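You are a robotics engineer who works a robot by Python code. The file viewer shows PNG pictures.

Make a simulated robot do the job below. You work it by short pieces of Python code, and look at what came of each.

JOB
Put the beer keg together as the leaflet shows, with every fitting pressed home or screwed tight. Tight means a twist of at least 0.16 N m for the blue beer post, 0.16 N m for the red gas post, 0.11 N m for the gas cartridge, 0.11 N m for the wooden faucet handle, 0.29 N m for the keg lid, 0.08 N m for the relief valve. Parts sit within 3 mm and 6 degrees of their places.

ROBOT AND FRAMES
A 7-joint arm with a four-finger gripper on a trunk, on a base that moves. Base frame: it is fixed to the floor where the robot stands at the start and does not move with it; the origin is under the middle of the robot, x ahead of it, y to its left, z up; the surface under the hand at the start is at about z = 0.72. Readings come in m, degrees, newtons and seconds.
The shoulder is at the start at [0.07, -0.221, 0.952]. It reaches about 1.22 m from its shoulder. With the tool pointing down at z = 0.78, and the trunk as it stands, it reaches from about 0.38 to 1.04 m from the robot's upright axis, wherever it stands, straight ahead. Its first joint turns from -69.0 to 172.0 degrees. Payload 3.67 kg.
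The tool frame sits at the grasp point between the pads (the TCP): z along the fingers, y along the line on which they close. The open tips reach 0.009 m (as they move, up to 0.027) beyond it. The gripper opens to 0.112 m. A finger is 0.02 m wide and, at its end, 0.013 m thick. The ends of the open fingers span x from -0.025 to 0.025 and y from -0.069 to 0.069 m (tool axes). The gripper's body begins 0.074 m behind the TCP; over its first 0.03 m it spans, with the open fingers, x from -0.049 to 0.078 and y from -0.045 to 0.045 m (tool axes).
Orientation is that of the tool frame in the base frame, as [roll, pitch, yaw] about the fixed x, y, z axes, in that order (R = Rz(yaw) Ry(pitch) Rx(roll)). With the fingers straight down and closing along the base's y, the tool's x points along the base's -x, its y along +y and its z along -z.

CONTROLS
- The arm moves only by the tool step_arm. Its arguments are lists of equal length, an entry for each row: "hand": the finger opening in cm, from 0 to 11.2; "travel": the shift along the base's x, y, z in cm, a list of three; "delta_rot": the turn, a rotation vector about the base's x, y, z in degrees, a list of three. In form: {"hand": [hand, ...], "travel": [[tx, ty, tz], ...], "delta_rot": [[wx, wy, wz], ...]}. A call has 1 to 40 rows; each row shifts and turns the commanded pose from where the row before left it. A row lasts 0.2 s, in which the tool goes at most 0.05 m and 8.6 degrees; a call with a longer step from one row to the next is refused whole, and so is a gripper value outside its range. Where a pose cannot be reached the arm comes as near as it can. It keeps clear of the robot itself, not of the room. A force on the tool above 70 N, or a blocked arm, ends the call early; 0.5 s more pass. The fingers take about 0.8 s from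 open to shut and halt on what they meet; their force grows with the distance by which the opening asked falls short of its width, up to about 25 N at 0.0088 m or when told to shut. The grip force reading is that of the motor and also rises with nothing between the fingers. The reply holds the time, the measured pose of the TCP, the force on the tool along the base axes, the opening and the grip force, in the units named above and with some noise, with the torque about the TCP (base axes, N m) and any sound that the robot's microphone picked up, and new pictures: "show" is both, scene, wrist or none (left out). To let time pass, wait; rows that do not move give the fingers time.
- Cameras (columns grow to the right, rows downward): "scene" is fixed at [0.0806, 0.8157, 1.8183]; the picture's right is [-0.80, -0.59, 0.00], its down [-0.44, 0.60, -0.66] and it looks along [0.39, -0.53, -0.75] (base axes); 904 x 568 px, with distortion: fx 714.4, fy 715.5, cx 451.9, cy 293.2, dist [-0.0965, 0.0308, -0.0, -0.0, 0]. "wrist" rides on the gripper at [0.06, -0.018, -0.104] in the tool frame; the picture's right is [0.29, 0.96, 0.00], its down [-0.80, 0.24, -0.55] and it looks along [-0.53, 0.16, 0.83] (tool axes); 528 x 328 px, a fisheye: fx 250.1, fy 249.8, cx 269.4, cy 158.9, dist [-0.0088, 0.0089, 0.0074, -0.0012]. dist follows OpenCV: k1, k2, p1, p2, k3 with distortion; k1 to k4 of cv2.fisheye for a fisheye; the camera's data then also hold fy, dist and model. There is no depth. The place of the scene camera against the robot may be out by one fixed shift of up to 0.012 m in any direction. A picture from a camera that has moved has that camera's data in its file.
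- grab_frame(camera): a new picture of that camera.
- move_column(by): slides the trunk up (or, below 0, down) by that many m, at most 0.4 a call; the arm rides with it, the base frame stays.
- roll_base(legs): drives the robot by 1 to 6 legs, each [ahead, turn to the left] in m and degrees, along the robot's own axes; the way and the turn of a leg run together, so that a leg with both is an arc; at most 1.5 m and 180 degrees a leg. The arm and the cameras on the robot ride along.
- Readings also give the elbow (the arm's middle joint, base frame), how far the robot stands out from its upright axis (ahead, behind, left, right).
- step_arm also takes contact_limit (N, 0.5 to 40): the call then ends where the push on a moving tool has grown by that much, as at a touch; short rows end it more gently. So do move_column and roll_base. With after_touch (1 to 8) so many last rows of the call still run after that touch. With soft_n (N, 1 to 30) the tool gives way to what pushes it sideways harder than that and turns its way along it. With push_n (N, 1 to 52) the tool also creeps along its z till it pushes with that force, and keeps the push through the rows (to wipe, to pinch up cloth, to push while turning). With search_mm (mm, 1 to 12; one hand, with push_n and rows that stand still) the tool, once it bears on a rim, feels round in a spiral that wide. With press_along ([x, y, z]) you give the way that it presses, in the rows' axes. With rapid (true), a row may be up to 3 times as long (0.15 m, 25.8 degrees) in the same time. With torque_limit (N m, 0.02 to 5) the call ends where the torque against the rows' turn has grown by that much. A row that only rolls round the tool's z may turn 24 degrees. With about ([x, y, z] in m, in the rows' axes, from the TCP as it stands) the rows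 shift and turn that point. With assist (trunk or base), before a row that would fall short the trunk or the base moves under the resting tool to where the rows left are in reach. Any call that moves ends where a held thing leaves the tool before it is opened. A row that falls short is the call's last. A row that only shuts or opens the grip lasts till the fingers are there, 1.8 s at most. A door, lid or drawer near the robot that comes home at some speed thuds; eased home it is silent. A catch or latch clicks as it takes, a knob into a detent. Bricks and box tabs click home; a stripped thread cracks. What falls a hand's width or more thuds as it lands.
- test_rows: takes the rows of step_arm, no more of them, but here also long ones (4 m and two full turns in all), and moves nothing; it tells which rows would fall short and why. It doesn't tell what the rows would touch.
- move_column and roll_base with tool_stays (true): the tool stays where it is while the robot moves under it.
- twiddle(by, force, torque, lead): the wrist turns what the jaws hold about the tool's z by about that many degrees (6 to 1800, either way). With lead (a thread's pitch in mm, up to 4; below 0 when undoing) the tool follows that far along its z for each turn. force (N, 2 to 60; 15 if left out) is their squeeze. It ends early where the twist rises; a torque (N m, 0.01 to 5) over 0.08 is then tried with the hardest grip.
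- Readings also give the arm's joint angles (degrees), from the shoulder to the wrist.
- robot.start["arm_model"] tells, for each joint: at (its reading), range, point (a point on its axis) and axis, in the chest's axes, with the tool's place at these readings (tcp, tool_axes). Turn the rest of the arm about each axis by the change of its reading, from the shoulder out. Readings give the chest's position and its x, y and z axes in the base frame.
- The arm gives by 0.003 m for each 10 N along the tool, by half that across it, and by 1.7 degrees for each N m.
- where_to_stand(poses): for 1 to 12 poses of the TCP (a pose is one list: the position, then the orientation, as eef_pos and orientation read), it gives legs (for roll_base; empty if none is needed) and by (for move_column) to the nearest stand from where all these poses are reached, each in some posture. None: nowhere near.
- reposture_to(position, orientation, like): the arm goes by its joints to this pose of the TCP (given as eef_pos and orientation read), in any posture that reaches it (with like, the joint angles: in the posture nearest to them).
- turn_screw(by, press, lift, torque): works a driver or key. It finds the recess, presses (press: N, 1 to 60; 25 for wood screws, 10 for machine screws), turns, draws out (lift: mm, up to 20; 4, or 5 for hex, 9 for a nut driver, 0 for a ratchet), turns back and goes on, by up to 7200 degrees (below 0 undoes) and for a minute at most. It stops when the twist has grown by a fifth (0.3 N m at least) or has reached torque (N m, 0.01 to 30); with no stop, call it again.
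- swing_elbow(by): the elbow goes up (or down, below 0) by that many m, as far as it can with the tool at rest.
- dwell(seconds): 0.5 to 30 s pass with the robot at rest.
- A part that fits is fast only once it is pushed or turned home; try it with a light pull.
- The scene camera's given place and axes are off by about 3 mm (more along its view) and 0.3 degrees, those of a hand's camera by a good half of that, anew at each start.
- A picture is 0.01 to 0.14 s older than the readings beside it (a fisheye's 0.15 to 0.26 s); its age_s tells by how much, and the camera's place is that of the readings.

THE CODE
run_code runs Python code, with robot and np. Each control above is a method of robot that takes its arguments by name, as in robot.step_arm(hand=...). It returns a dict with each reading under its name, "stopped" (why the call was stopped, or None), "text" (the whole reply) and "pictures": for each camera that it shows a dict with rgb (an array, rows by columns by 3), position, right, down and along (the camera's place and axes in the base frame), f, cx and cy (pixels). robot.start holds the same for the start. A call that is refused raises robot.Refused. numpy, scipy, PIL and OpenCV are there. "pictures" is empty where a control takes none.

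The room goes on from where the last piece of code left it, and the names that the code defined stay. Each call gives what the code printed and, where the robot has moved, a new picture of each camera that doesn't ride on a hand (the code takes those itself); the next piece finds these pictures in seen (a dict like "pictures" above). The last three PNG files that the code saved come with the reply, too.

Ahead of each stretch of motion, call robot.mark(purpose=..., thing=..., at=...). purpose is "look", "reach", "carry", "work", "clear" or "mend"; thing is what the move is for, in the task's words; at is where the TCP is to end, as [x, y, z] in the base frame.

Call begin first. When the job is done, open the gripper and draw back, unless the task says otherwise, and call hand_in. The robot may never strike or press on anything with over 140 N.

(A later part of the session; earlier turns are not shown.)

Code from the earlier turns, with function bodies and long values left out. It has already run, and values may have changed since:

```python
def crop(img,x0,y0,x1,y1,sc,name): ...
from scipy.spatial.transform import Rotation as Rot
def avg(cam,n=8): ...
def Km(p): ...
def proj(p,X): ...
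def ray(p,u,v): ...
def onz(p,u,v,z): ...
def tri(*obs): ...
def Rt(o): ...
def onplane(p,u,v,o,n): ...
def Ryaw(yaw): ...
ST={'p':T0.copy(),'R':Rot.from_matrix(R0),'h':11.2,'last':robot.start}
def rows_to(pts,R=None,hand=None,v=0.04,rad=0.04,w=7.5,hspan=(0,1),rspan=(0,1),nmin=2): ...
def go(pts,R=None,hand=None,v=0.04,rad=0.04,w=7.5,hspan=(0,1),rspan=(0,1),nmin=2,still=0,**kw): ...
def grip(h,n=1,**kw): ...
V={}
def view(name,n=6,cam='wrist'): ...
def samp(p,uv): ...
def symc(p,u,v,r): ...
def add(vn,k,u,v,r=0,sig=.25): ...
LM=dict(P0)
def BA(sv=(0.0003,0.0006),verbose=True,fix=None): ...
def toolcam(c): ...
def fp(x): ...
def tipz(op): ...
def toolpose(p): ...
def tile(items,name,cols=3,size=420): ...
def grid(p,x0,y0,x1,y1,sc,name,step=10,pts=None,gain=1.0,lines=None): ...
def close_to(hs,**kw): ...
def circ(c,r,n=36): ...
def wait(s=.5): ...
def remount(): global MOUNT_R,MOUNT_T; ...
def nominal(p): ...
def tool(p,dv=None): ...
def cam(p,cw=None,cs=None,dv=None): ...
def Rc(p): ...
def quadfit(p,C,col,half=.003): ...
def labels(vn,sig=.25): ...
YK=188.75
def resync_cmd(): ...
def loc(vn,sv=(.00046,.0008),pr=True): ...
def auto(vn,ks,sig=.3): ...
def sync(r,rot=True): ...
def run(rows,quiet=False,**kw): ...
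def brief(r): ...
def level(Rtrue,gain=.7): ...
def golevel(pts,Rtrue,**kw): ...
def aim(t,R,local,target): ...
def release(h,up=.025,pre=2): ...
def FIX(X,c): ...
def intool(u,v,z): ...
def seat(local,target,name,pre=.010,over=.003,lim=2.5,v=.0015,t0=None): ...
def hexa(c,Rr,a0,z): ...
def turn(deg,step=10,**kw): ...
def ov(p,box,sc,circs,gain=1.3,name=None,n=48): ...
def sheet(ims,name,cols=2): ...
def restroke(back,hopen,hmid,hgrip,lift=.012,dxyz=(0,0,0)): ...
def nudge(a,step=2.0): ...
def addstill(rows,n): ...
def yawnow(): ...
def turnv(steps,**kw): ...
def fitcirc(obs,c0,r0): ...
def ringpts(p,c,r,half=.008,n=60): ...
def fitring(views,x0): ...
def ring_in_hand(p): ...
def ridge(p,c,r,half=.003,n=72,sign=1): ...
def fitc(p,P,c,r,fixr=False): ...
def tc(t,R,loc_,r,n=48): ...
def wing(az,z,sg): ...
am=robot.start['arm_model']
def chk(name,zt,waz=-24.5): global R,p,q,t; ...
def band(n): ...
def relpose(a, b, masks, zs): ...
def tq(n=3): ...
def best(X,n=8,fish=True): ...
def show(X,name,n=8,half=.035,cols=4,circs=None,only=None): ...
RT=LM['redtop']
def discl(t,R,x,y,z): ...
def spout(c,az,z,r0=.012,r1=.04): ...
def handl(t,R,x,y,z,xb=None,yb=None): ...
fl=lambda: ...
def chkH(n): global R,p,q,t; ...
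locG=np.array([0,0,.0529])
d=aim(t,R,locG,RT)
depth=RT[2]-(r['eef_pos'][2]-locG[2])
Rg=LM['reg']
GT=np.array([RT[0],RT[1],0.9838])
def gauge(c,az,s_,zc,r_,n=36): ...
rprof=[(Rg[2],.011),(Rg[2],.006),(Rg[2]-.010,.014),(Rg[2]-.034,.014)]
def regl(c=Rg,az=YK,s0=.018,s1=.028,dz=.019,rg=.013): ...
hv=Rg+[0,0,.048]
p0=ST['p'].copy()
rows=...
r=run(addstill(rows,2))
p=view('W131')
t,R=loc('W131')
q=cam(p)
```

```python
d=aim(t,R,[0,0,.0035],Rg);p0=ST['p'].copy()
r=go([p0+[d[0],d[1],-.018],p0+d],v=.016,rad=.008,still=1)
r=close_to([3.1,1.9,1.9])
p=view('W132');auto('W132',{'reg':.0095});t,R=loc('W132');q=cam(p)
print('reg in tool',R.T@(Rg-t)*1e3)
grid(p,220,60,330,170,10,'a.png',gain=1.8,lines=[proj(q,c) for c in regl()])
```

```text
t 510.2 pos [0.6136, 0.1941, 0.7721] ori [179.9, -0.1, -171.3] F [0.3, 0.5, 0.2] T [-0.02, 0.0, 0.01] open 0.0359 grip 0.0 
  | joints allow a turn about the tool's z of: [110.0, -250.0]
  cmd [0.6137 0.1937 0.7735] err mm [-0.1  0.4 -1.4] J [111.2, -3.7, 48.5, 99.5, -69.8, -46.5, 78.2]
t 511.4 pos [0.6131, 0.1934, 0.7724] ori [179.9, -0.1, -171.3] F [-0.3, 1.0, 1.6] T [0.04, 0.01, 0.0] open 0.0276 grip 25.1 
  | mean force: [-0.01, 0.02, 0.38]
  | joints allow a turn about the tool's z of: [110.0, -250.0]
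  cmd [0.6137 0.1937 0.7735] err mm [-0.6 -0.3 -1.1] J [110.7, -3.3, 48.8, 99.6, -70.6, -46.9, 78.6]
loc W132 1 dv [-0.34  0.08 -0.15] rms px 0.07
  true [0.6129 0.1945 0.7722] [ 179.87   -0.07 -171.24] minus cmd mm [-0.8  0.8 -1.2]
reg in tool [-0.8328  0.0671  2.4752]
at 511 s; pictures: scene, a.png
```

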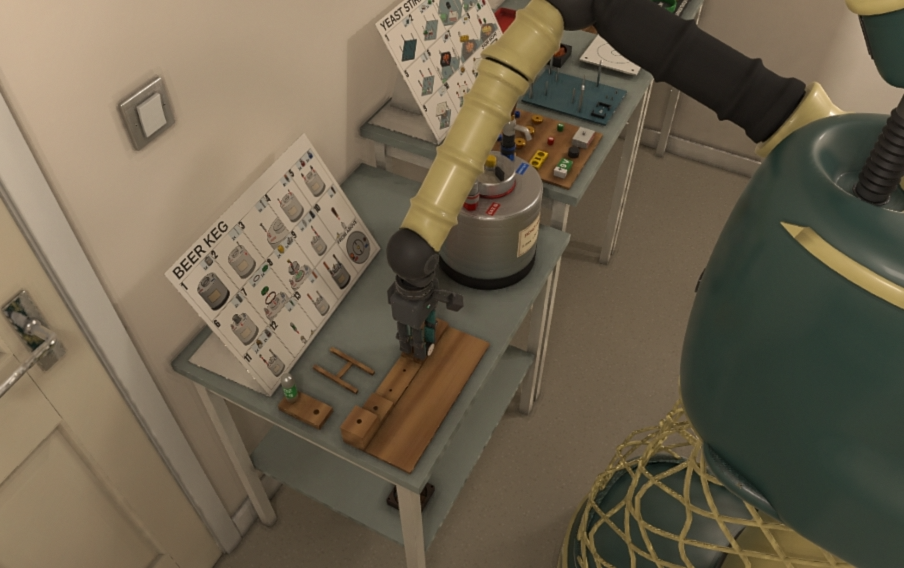

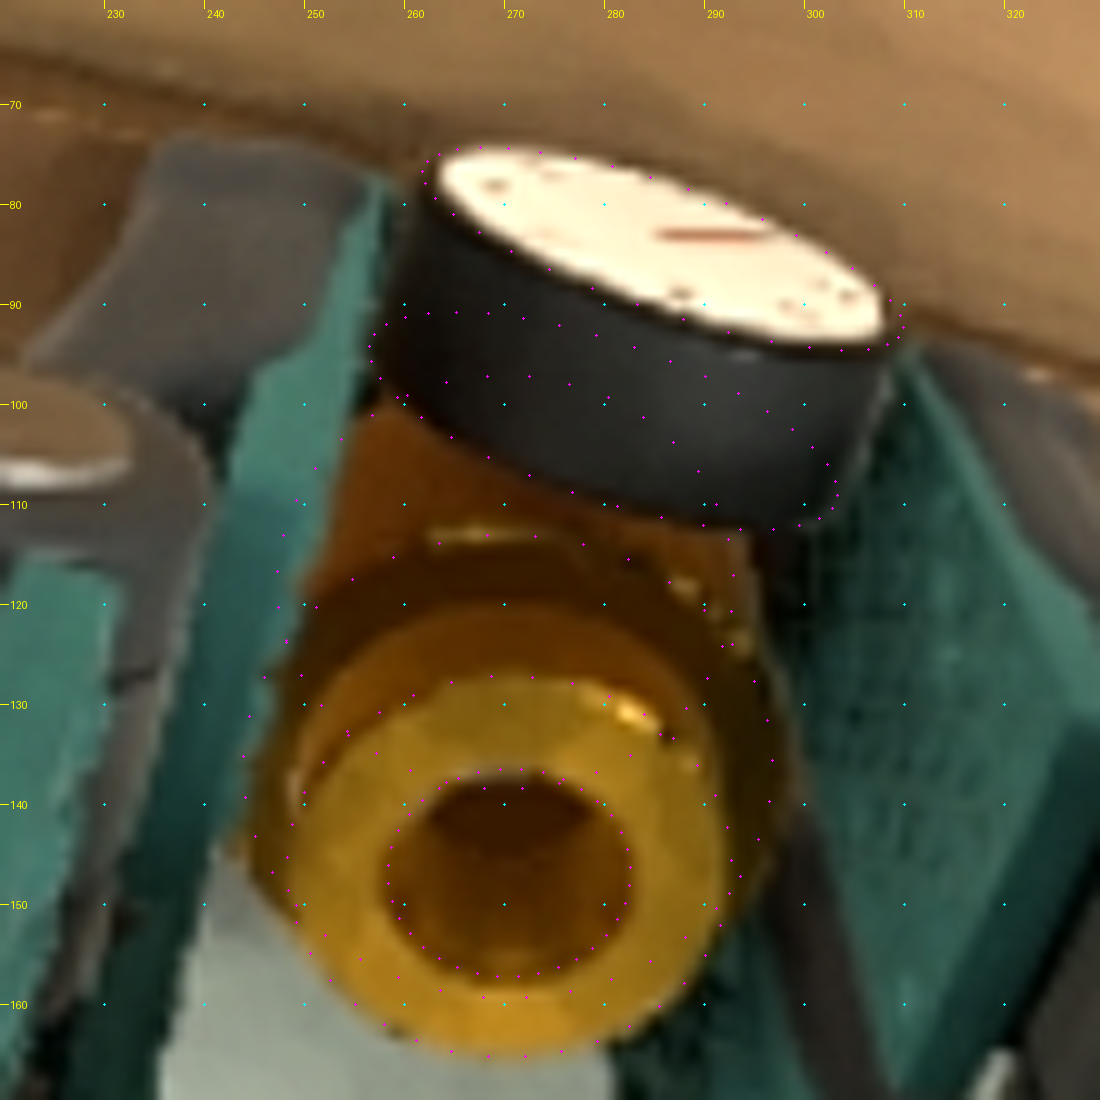

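```python
locR=np.array([-.0004,0,.0358])
hv=GT+[0,0,.057]
robot.mark(purpose='carry',thing='regulator',at=[float(GT[0]),float(GT[1]),1.02])
p0=ST['p'].copy()
rows=rows_to([p0+[0,0,.12],[0.625,0.13,1.06],hv+[-.003,.02,.035],hv+[0,0,.018],hv],v=.045,rad=[.05,.08,.03,.012])
print(len(rows['hand']),robot.test_rows(**rows)['text'][:300])
r=run(addstill(rows,2));print(r['elbow'])
p=view('W133');print(labels('W133'));t,R=loc('W133');q=cam(p)
print('disconnect in tool',R.T@(GT-t)*1e3)
grid(p,130,0,380,200,5,'a.png',gain=1.3,lines=[proj(q,c) for c in regl(t+R@[-.0008,0,.0025])]+[proj(q,circ(GT-[0,0,.0446],.0142))],pts=proj(q,[LM[k] for k in('B0','B1','B2','B3','G0','G1','G2','G3')]))
```

```text
13 every row is in reach
t 514.6 pos [0.6507, -0.0218, 1.041] ori [179.9, -0.1, -171.3] F [0.4, -0.7, -0.5] T [0.04, -0.01, -0.05] open 0.0276 grip 24.7 
  | mean force: [0.07, -0.07, -1.27]
  | joints allow a turn about the tool's z of: [170.0, -240.0]
  cmd [ 0.6506 -0.0231  1.0408] err mm [0.1 1.3 0.2] J [129.3, 26.4, 55.5, 111.7, -60.4, -66.2, 59.3]
[0.453, -0.4266, 1.4404]
6
loc W133 6 dv [ 0.16 -0.17 -0.42] rms px 0.13
  true [ 0.65   -0.0224  1.0406] [ 179.83   -0.08 -171.23] minus cmd mm [-0.6  0.7 -0.2]
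disconnect in tool [-0.5782 -1.0051 56.8096]
at 515 s; pictures: scene, a.png
```

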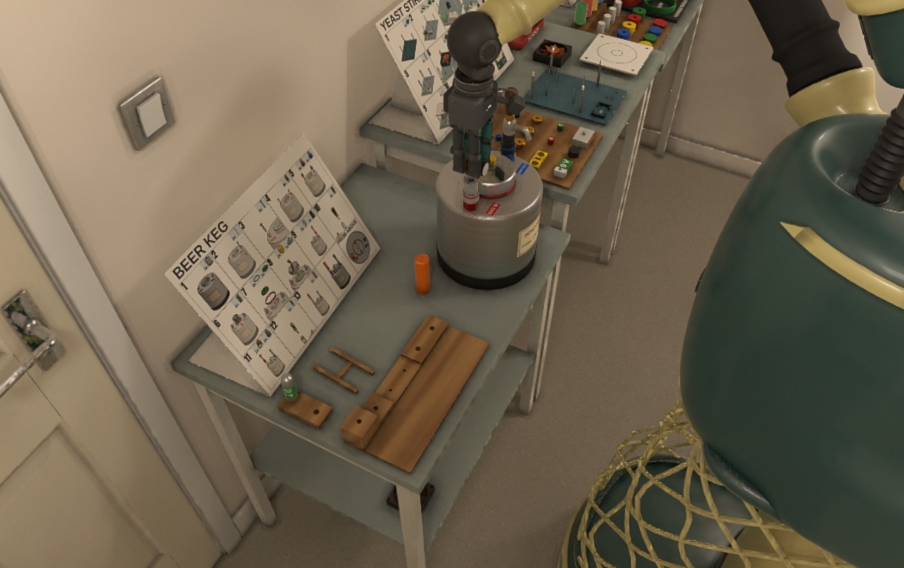

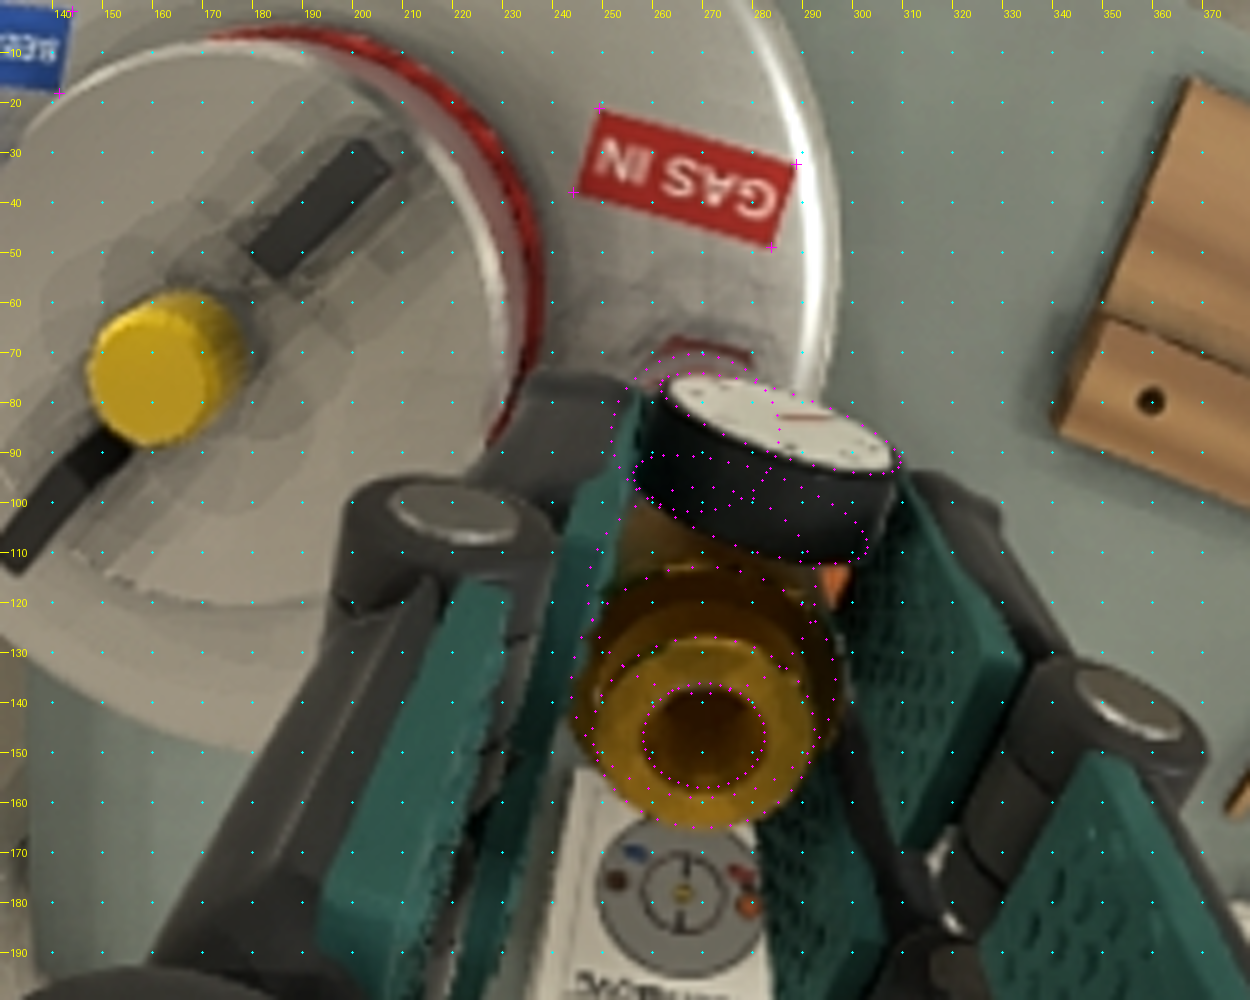

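```python
d=aim(t,R,locR,GT);print(d)
p0=ST['p']+[d[0],d[1],0]
r=go([p0+[0,0,-.003],p0+[0,0,d[2]-.003]],v=.003,rad=.001,contact_limit=5)
p=view('W134');print(labels('W134'));t,R=loc('W134');q=cam(p)
print('disconnect in tool',R.T@(GT-t)*1e3)
grid(p,190,20,350,190,6,'a.png',gain=1.5,lines=[proj(q,c) for c in regl(t+R@[-.0008,0,.0025])]+[proj(q,circ(GT-[0,0,.0446],.0142))])
```

```text
[ 0.0003 -0.0009 -0.021 ]
t 517.4 pos [0.6498, -0.0231, 1.0188] ori [179.9, -0.2, -171.3] F [-1.1, 0.7, 1.3] T [0.04, 0.06, 0.01] open 0.0276 grip 24.5 STOP
  | joints allow a turn about the tool's z of: [170.0, -240.0]
  | heard: snap
  | stopped in row 11: the force on the tool changed by as much as was asked; the commanded pose now lies on the row's line, as far along as the tool got
  cmd [ 0.6509 -0.0241  1.0188] err mm [-1.1  1.  -0. ] J [128.4, 25.9, 54.1, 112.2, -61.5, -64.2, 59.8]
6
loc W134 6 dv [0.22 0.14 0.02] rms px 0.17
  true [ 0.6501 -0.0229  1.0194] [ 179.84   -0.14 -171.23] minus cmd mm [-0.9  1.1  0.6]
disconnect in tool [-0.6179 -0.4063 35.6323]
at 517 s; pictures: scene, a.png
```

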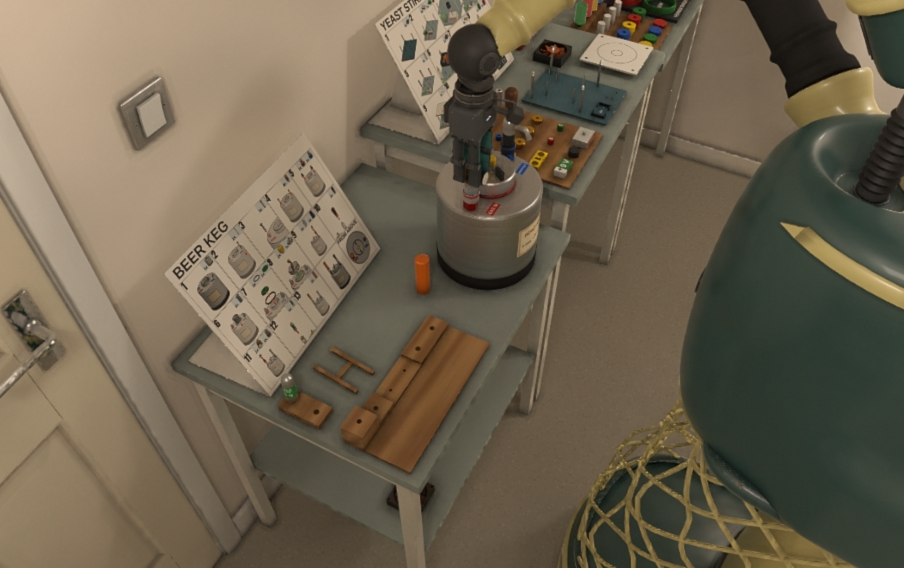

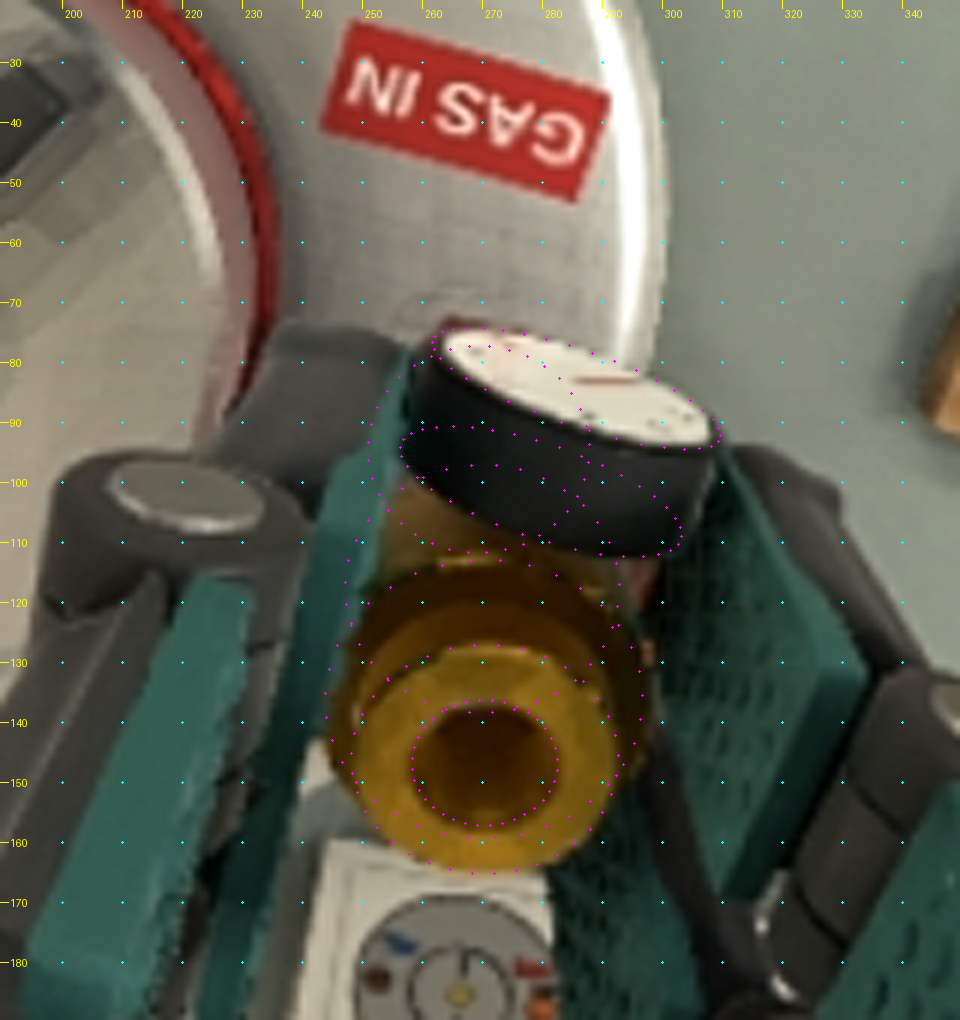

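```python
RGT=np.array([RT[0],RT[1],1.0171]);LM['regtop']=RGT
Ca=LM['cart']
show(Ca+[0,0,-.035],'a.png',only=['W87','W3','W107','W127','W117','S111'],half=.05,cols=3)
print([(round(d,3),k) for d,k,uv in best(Ca,10)])
Sl=LM['sleeve']
show(Sl+[0,0,-.04],'b.png',n=8,half=.06)
```

```text
[(np.float64(0.55), 'W29b'), (np.float64(0.556), 'W29'), (np.float64(0.561), 'W28'), (np.float64(0.563), 'W18'), (np.float64(0.565), 'W30'), (np.float64(0.566), 'W130'), (np.float64(0.568), 'W16'), (np.float64(0.579), 'W15'), (np.float64(0.581), 'W129'), (np.float64(0.582), 'W134')]
at 517 s; pictures: a.png, b.png
```

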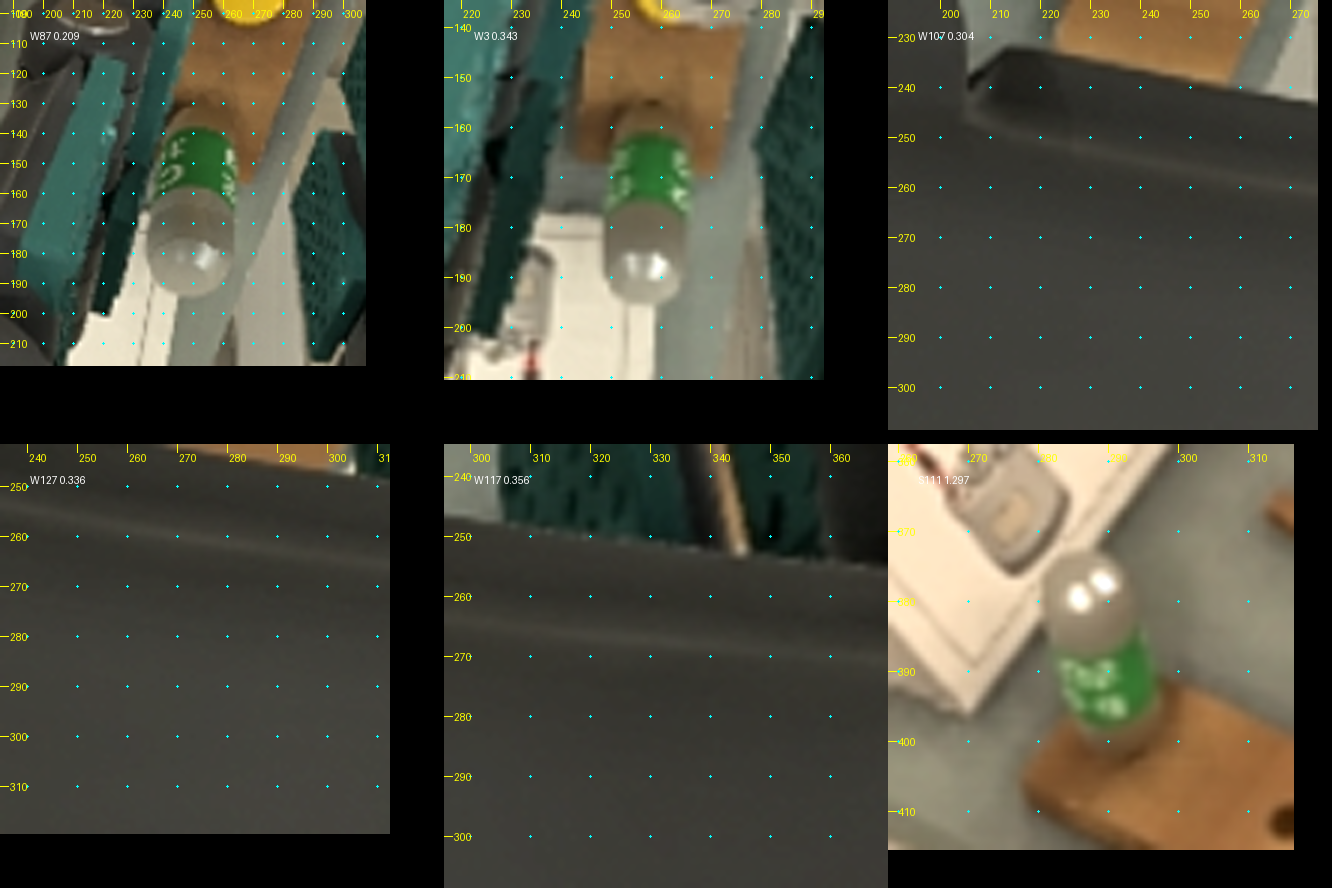

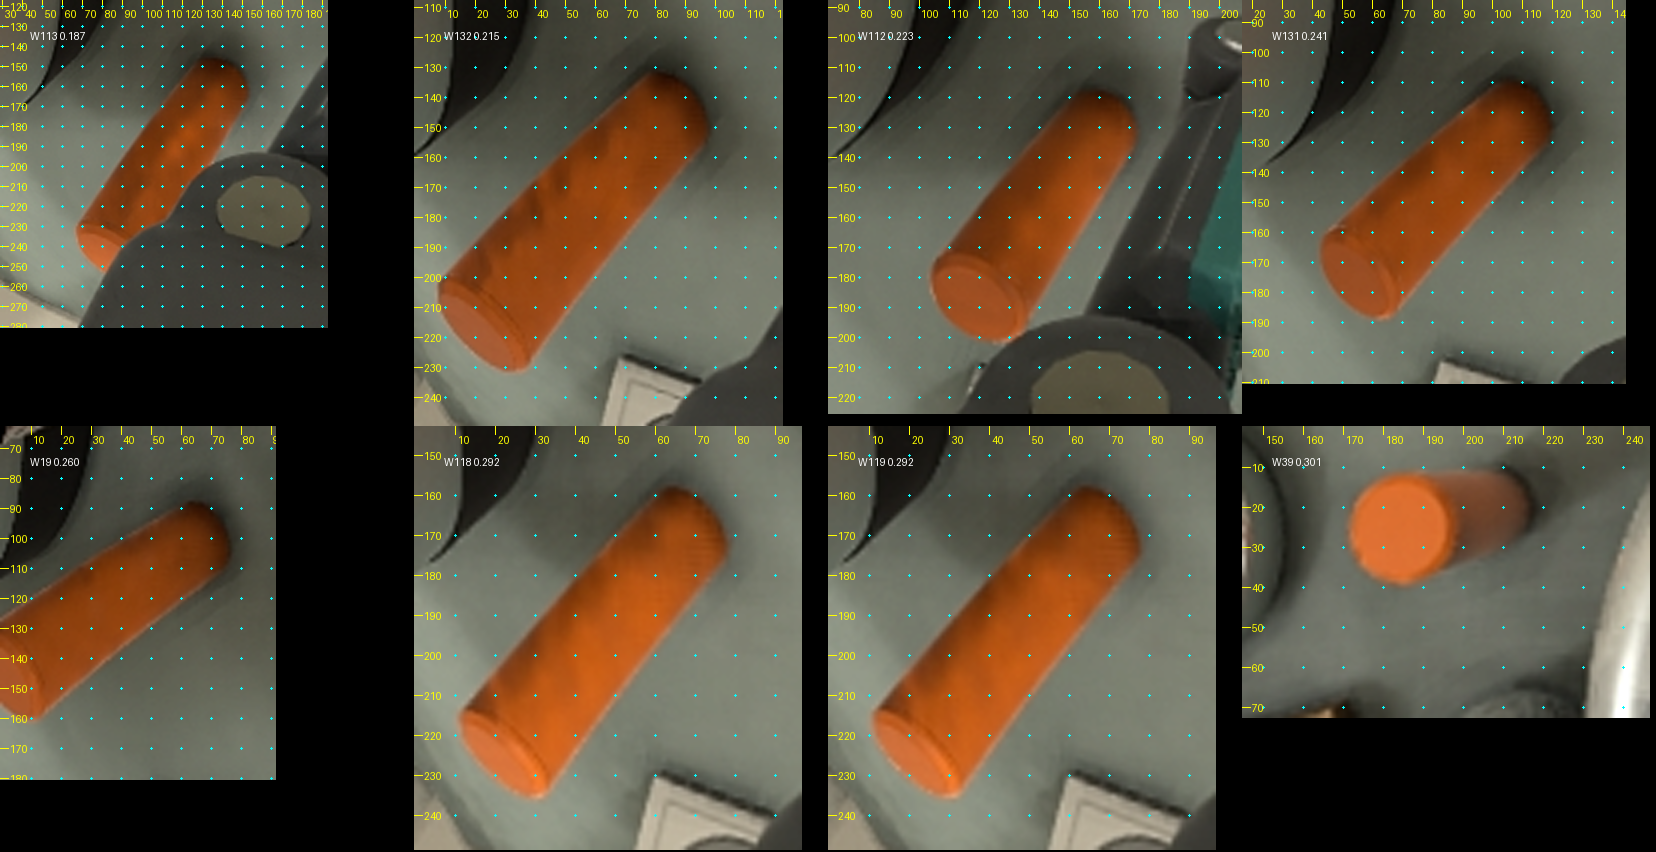

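```python
obs=[('W87',248,180),('W3',256.5,187.3),('S111',286.5,379)]
Cc,e=tri(*[(cam(V[k]),u,v) for k,u,v in obs]);print('dome centre',Cc,e)
obs=[('W132',21,217),('W112',118.5,189),('W131',55,175.5),('W118',20.5,225.5),('W39',184,25.5)]
Sl,e=tri(*[(cam(V[k]),u,v) for k,u,v in obs]);print('sleeve top',Sl,e)
def sph(c,r_,view_):
    d=np.array(c)-cam(V[view_])['position'];d/=np.linalg.norm(d);a=np.cross(d,[0,0,1.]);a/=np.linalg.norm(a);b=np.cross(d,a);th=np.linspace(0,2*np.pi,36,endpoint=False)
    return np.array(c)+r_*(np.outer(np.cos(th),a)+np.outer(np.sin(th),b))
ims=[]
for k in('W87','W3','S111'):
    p=V[k];q=cam(p);uv=proj(q,Cc-[0,0,.025])[0];r_={'W87':45,'W3':32,'S111':24}[k]
    L=[proj(q,sph(Cc,.011,k))]+[proj(q,circ([Cc[0],Cc[1],z],.011)) for z in(.78,.752,.742)]
    ims.append(grid(p,int(uv[0])-r_,int(uv[1])-r_,int(uv[0])+r_,int(uv[1])+r_,600//(2*r_),None,gain=1.4,lines=L))
sheet(ims,'a.png',3)
show(Sl+[0,0,-.04],'b.png',only=['W132','W112','W131','W118','W39','S111'],half=.06,cols=3,circs=[circ([Sl[0],Sl[1],z],r_) for z,r_ in[(Sl[2],.0125),(Sl[2]-.002,.0142),(.7175,.0142)]])
```

```text
dome centre [0.7233 0.4188 0.8013] [array([ 0.5, -0.9]), array([ 0.1, -0.1]), array([-0.3, -0.4])]
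sleeve top [0.7083 0.0582 0.81  ] [array([-0.3,  0.8]), array([ 0.2, -0.2]), array([-0.6,  0. ]), array([1. , 0.2]), array([0.6, 0.3])]
at 517 s; pictures: a.png, b.png
```

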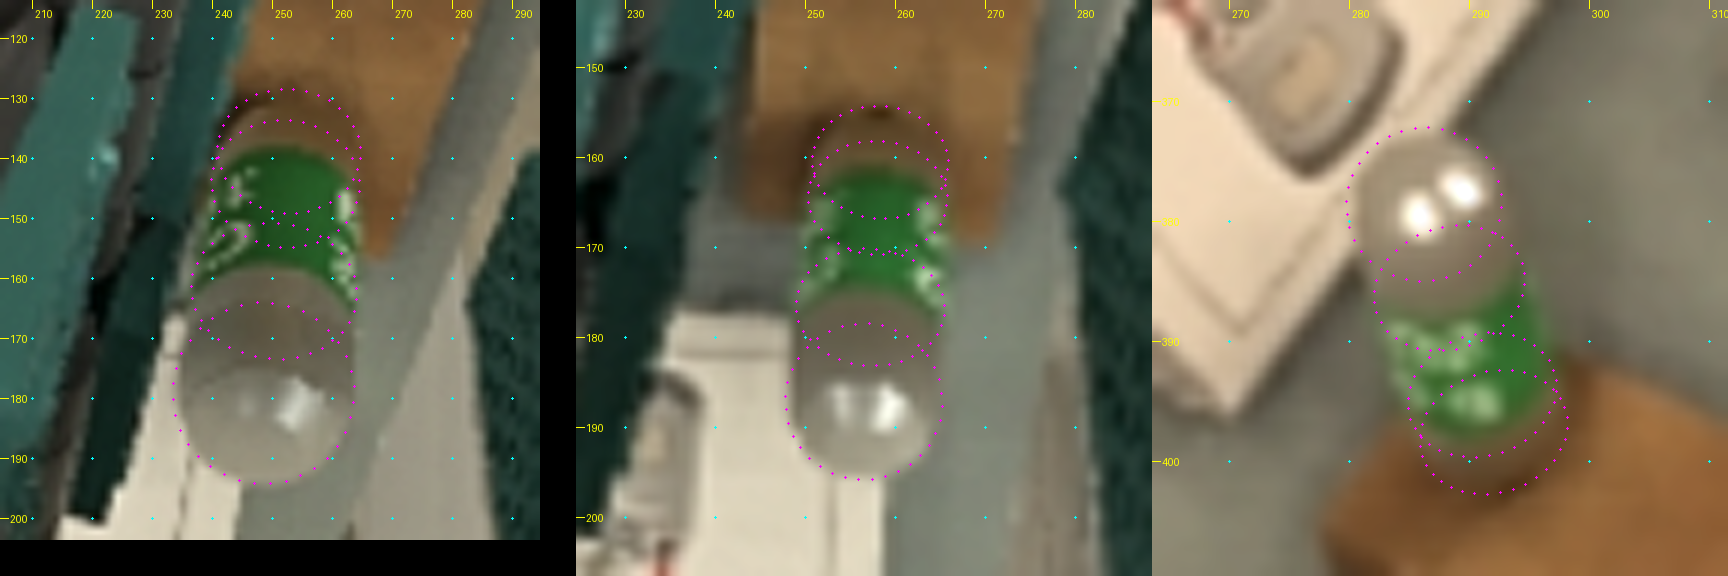

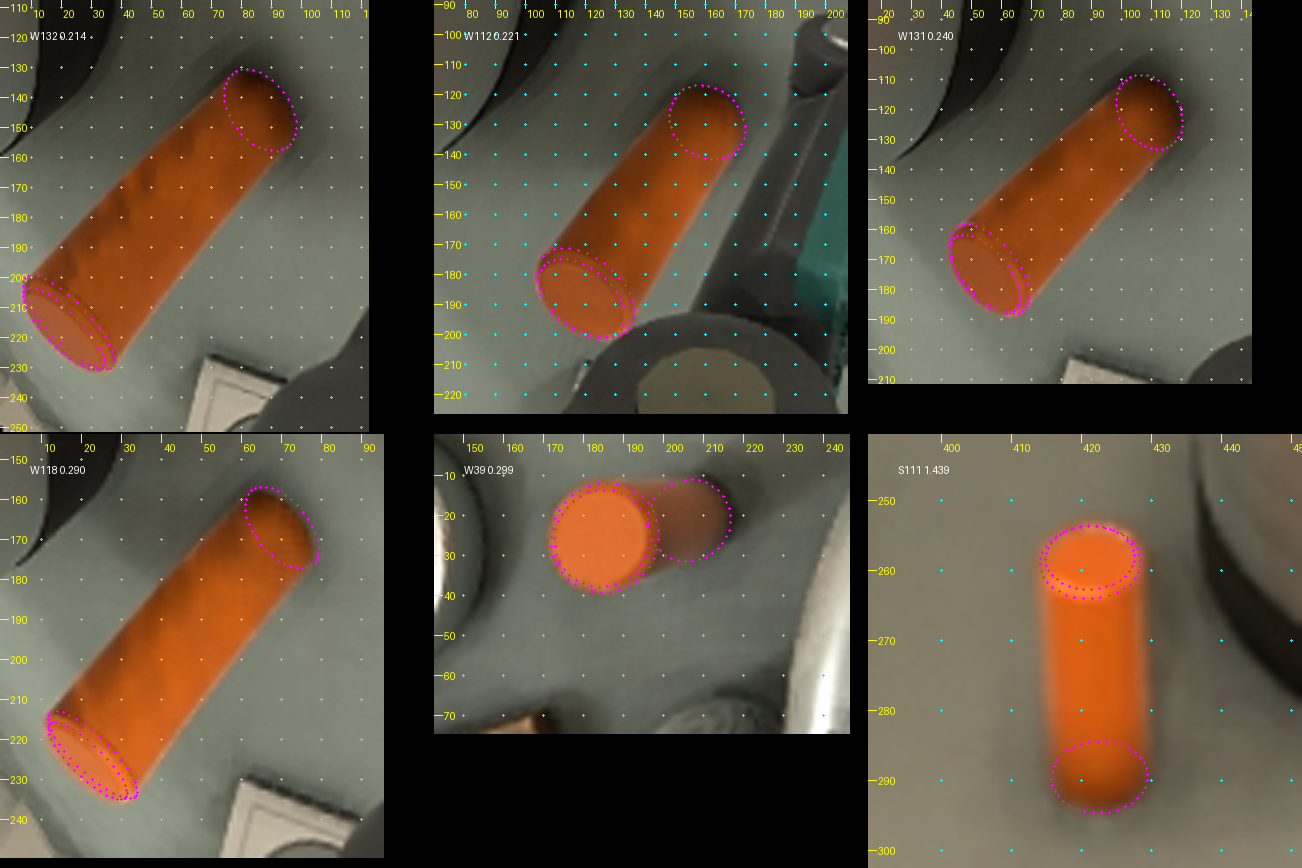

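```python
LM['cartc']=Cc;LM['sleeve']=Sl
AX=np.array(am['axis']);PT=np.array(am['point']);AT=np.array(am['at']);TC0=np.array(am['tcp']);TA0=np.array(am['tool_axes']).T
def FK(J,chest):
    Rm=np.eye(3);tt=np.zeros(3);P=[]
    for i in range(7):
        P.append(Rm@PT[i]+tt)
        Ri=Rot.from_rotvec(AX[i]/np.linalg.norm(AX[i])*np.radians(J[i]-AT[i])).as_matrix()
        tt=tt+Rm@(PT[i]-Ri@PT[i]);Rm=Rm@Ri
    return np.array(P)+chest,Rm@TC0+tt+chest,Rm@TA0
r=ST['last'];ch=np.array(r['chest position']);print(ch,r['trunk travel left (down, up)'])
P,tc_,Rm=FK(r['joint angles'],ch);print(P,tc_,r['eef_pos'],r['elbow'],np.round(Rot.from_matrix(Rm).as_euler('xyz',degrees=True),1))
# link radii from the scene picture S87
J87=[105.3,-21.1,57.4,66.4,-58.5,-63.0,66.6]
P,tc_,Rm=FK(J87,ch);print(P[3],P[5],tc_)
s=V['S87'];qs=cam(s)
L=[proj(qs,sph(c,r_,'S87')) for c,r_ in[(P[3],.062),(P[5],.048)]+[(P[3]+(P[5]-P[3])*f,.048-.008*f) for f in(.2,.4,.6,.8)]+[(P[1]+(P[3]-P[1])*f,.055) for f in(.3,.55,.8)]]
grid(s,230,10,830,440,3,'a.png',lines=L,step=50)
```

```text
[-0.0005  0.0004  1.1517] [-0.6, 0.24]
[[ 0.0694 -0.1356  1.1518]
 [ 0.0694 -0.2209  1.1518]
 [ 0.1794 -0.289   1.2391]
 [ 0.4594 -0.4214  1.4337]
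 [ 0.5424 -0.2971  1.3828]
 [ 0.6494 -0.023   1.2414]
 [ 0.6492 -0.0228  1.1864]] [ 0.6488 -0.0223  1.0199] [0.6498, -0.0231, 1.0188] [0.46, -0.4228, 1.4336] [ 179.8   -0.1 -171.2]
[ 0.5319 -0.0049  1.258 ] [0.671  0.4105 1.0584] [0.6711 0.4112 0.837 ]
at 517 s; pictures: a.png
```

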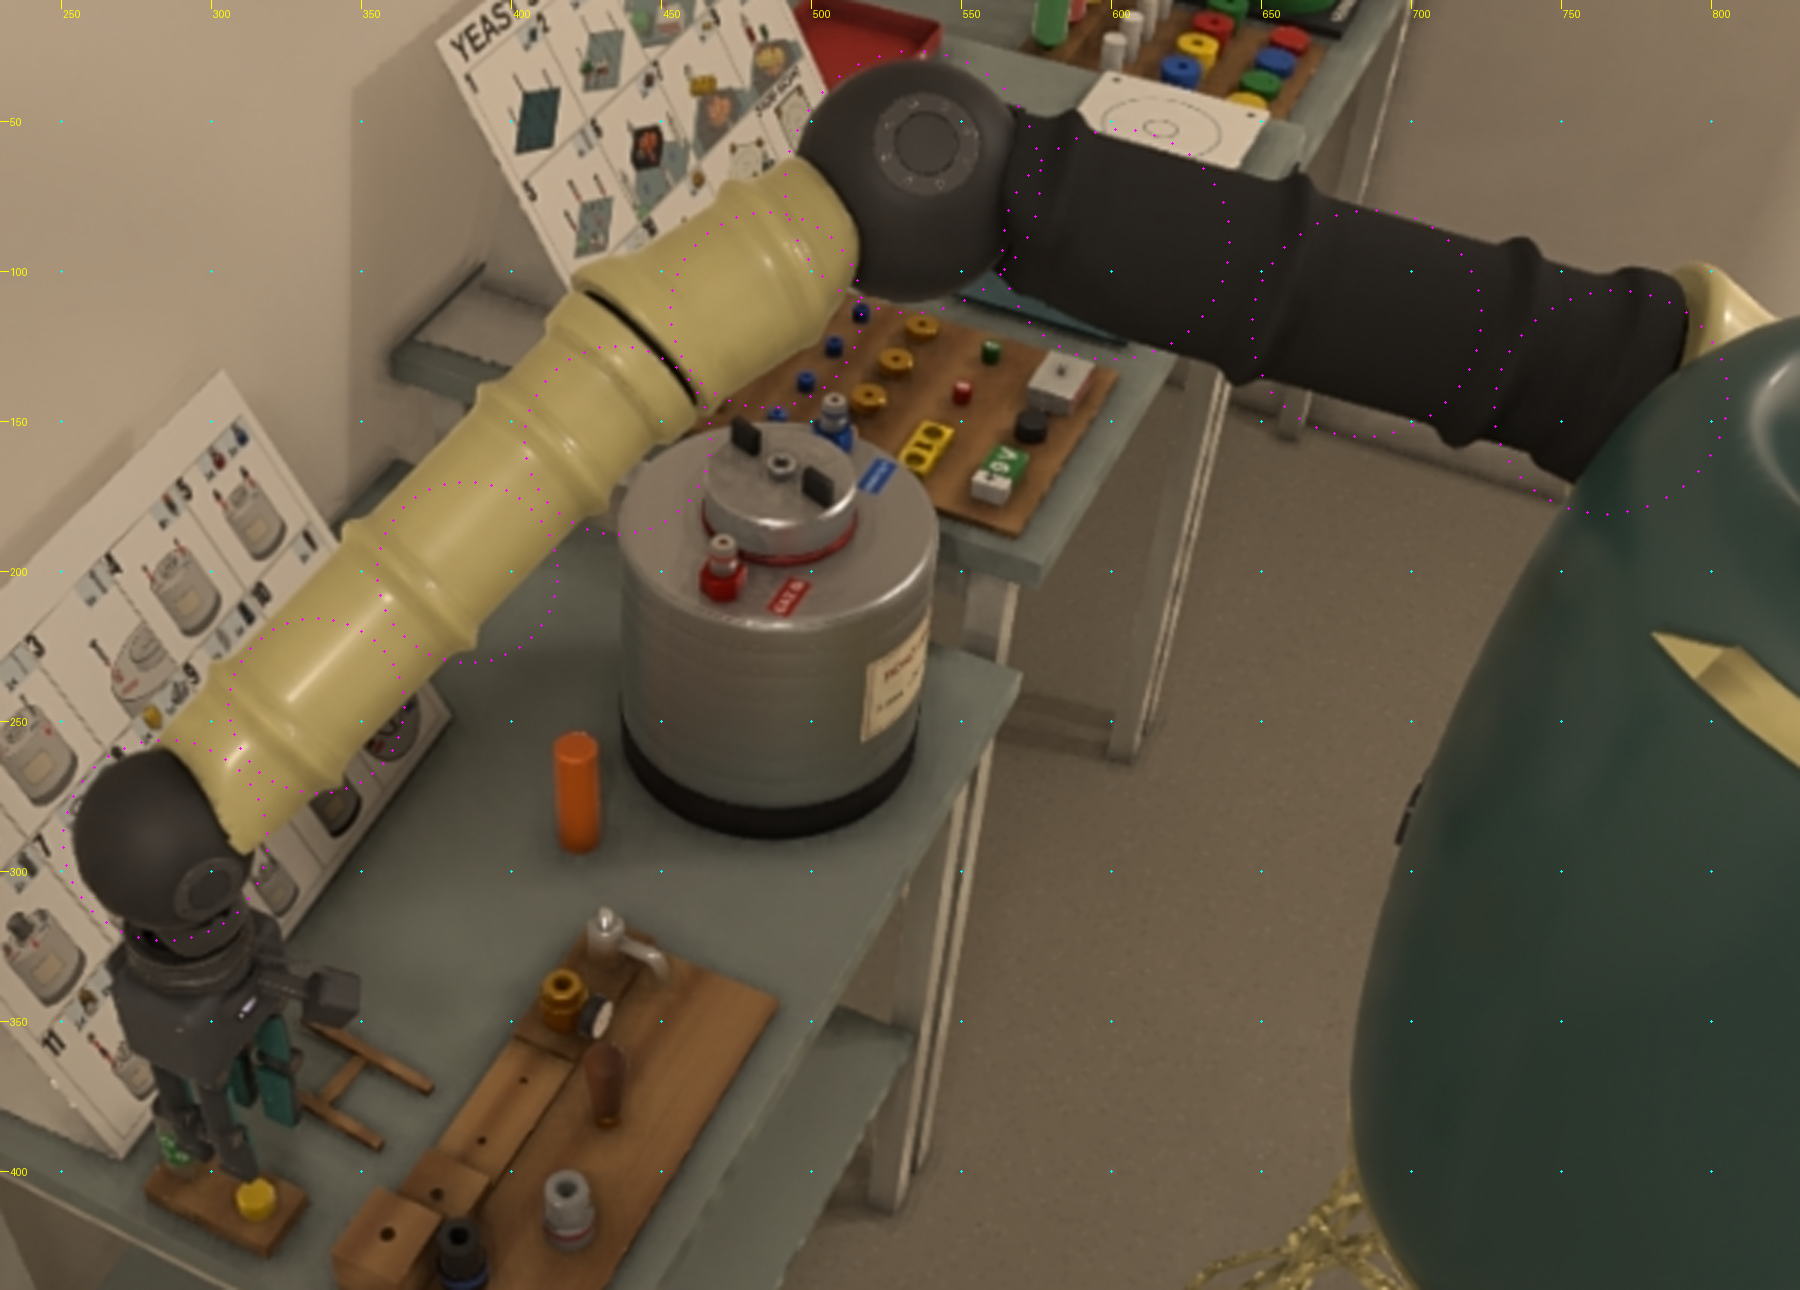

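```python
robot.mark(purpose='clear',thing='regulator',at=[0.65,-0.023,1.06])
r=run(dict(hand=[3.2,3.6,3.6,3.6],travel=[[0,0,0],[0,0,.1],[0,0,.7],[0,0,1.7]],delta_rot=[[0,0,0]]*4),quiet=True)
hv=Cc+[0,0,.056]
robot.mark(purpose='reach',thing='gas cartridge',at=[float(Cc[0]),float(Cc[1]),0.802])
p0=ST['p'].copy()
rows=rows_to([p0+[0,0,.04],[0.68,0.22,1.06],[hv[0]-.005,hv[1]-.01,0.95],hv],hand=3.1,v=.045,rad=[.025,.10,.06])
print(len(rows['hand']),robot.test_rows(**rows)['text'][:300])
r=run(addstill(rows,2));print(r['elbow'])
p=view('W135');t,R=loc('W135');q=cam(p)
print('dome centre in tool',R.T@(Cc-t)*1e3)
grid(p,235,55,305,135,12,'a.png',gain=1.6,lines=[proj(q,sph(Cc,.011,'W135'))]+[proj(q,circ([Cc[0],Cc[1],z],.011)) for z in(.785,.758,.745)])
```

```text
16 every row is in reach
t 522.8 pos [0.7231, 0.4196, 0.8582] ori [179.8, -0.2, -171.3] F [-0.4, -0.2, -0.6] T [0.01, 0.01, -0.02] open 0.0311 grip 0.1 
  | mean force: [0.04, 0.32, 0.15]
  | joints allow a turn about the tool's z of: [110.0, -230.0]
  cmd [0.7233 0.4188 0.8573] err mm [-0.2  0.8  0.9] J [103.5, -23.2, 56.9, 55.5, -55.6, -67.7, 59.3]
[0.5258, 0.0126, 1.244]
  true [0.7235 0.4203 0.8579] [ 179.82   -0.19 -171.25] minus cmd mm [0.2 1.5 0.6]
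dome centre in tool [ 0.2166 -1.6235 56.6148]
at 523 s; pictures: scene, a.png
```

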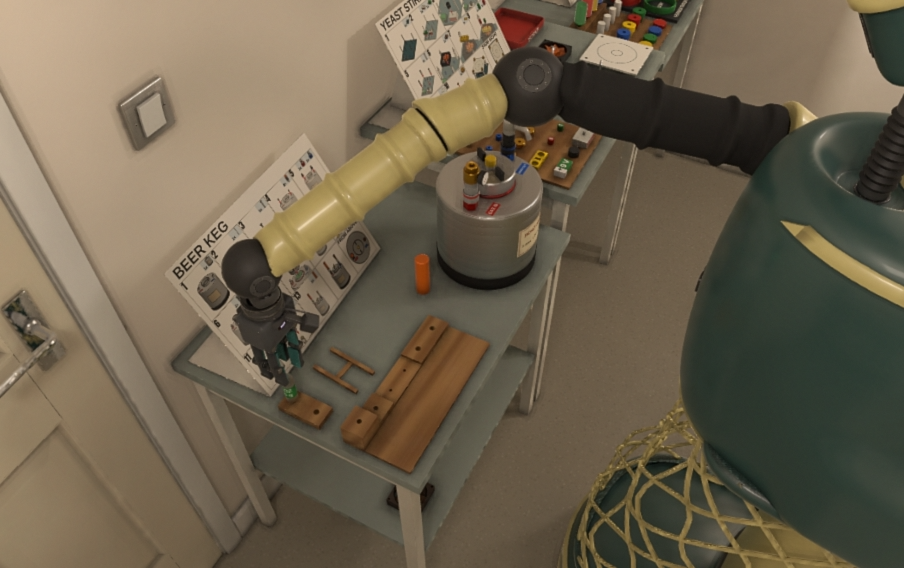

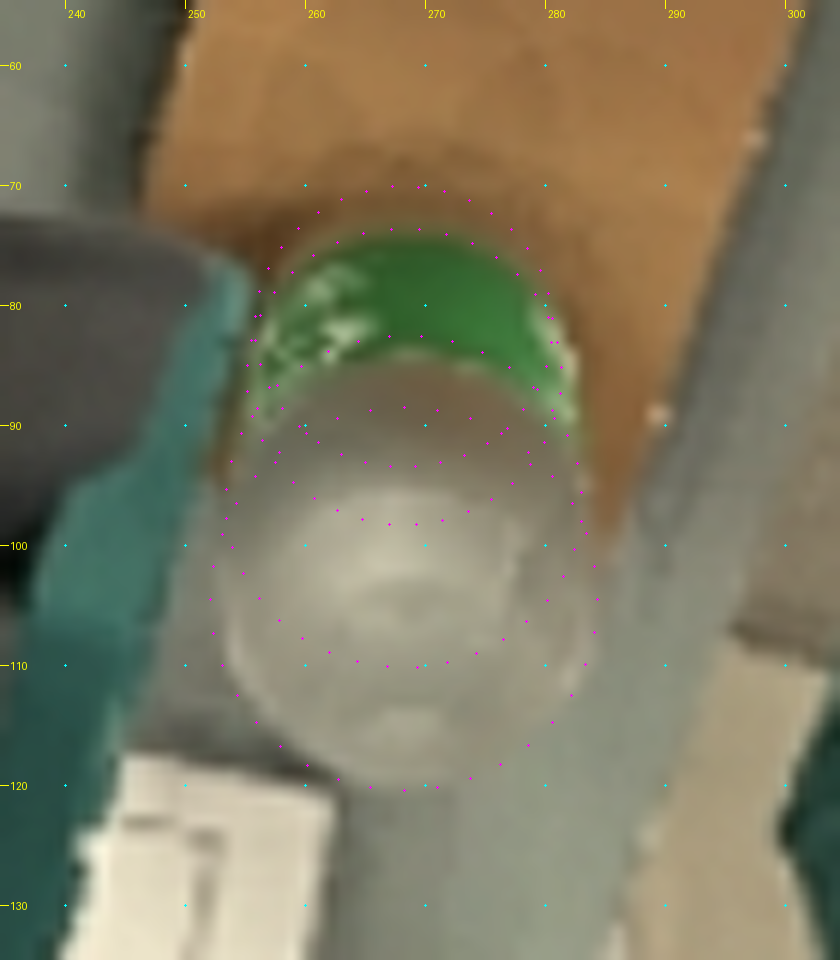

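```python
d=aim(t,R,[0.0003,0,0.0],Cc);p0=ST['p'].copy()
r=go([p0+[d[0],d[1],-.02],p0+d],v=.018,rad=.01,still=2)
p=view('W136');t,R=loc('W136');q=cam(p)
print('dome centre in tool',R.T@(Cc-t)*1e3)
def cartl(t,R,x,y,z,vn): return [proj(q,sph(t+R@[x,y,z],.0108,vn))]+[proj(q,tc(t,R,[x,y,z+dz],.011)) for dz in(.0145,.0435)]
grid(p,225,70,315,185,9,'a.png',gain=1.8,lines=cartl(t,R,0,0,0,'W136'))
```

```text
t 524.5 pos [0.7236, 0.4186, 0.8011] ori [179.8, -0.2, -171.3] F [0.0, 0.9, -1.0] T [0.01, -0.04, 0.03] open 0.0311 grip 0.0 
  | mean force: [0.31, 0.15, -0.14]
  | joints allow a turn about the tool's z of: [110.0, -230.0]
  cmd [0.7234 0.4174 0.8007] err mm [0.2 1.2 0.4] J [98.5, -23.6, 56.1, 54.1, -59.4, -66.0, 59.9]
  true [0.7232 0.4188 0.8012] [ 179.86   -0.19 -171.33] minus cmd mm [-0.3  1.4  0.6]
dome centre in tool [-0.1357  0.001  -0.0524]
at 525 s; pictures: scene, a.png
```

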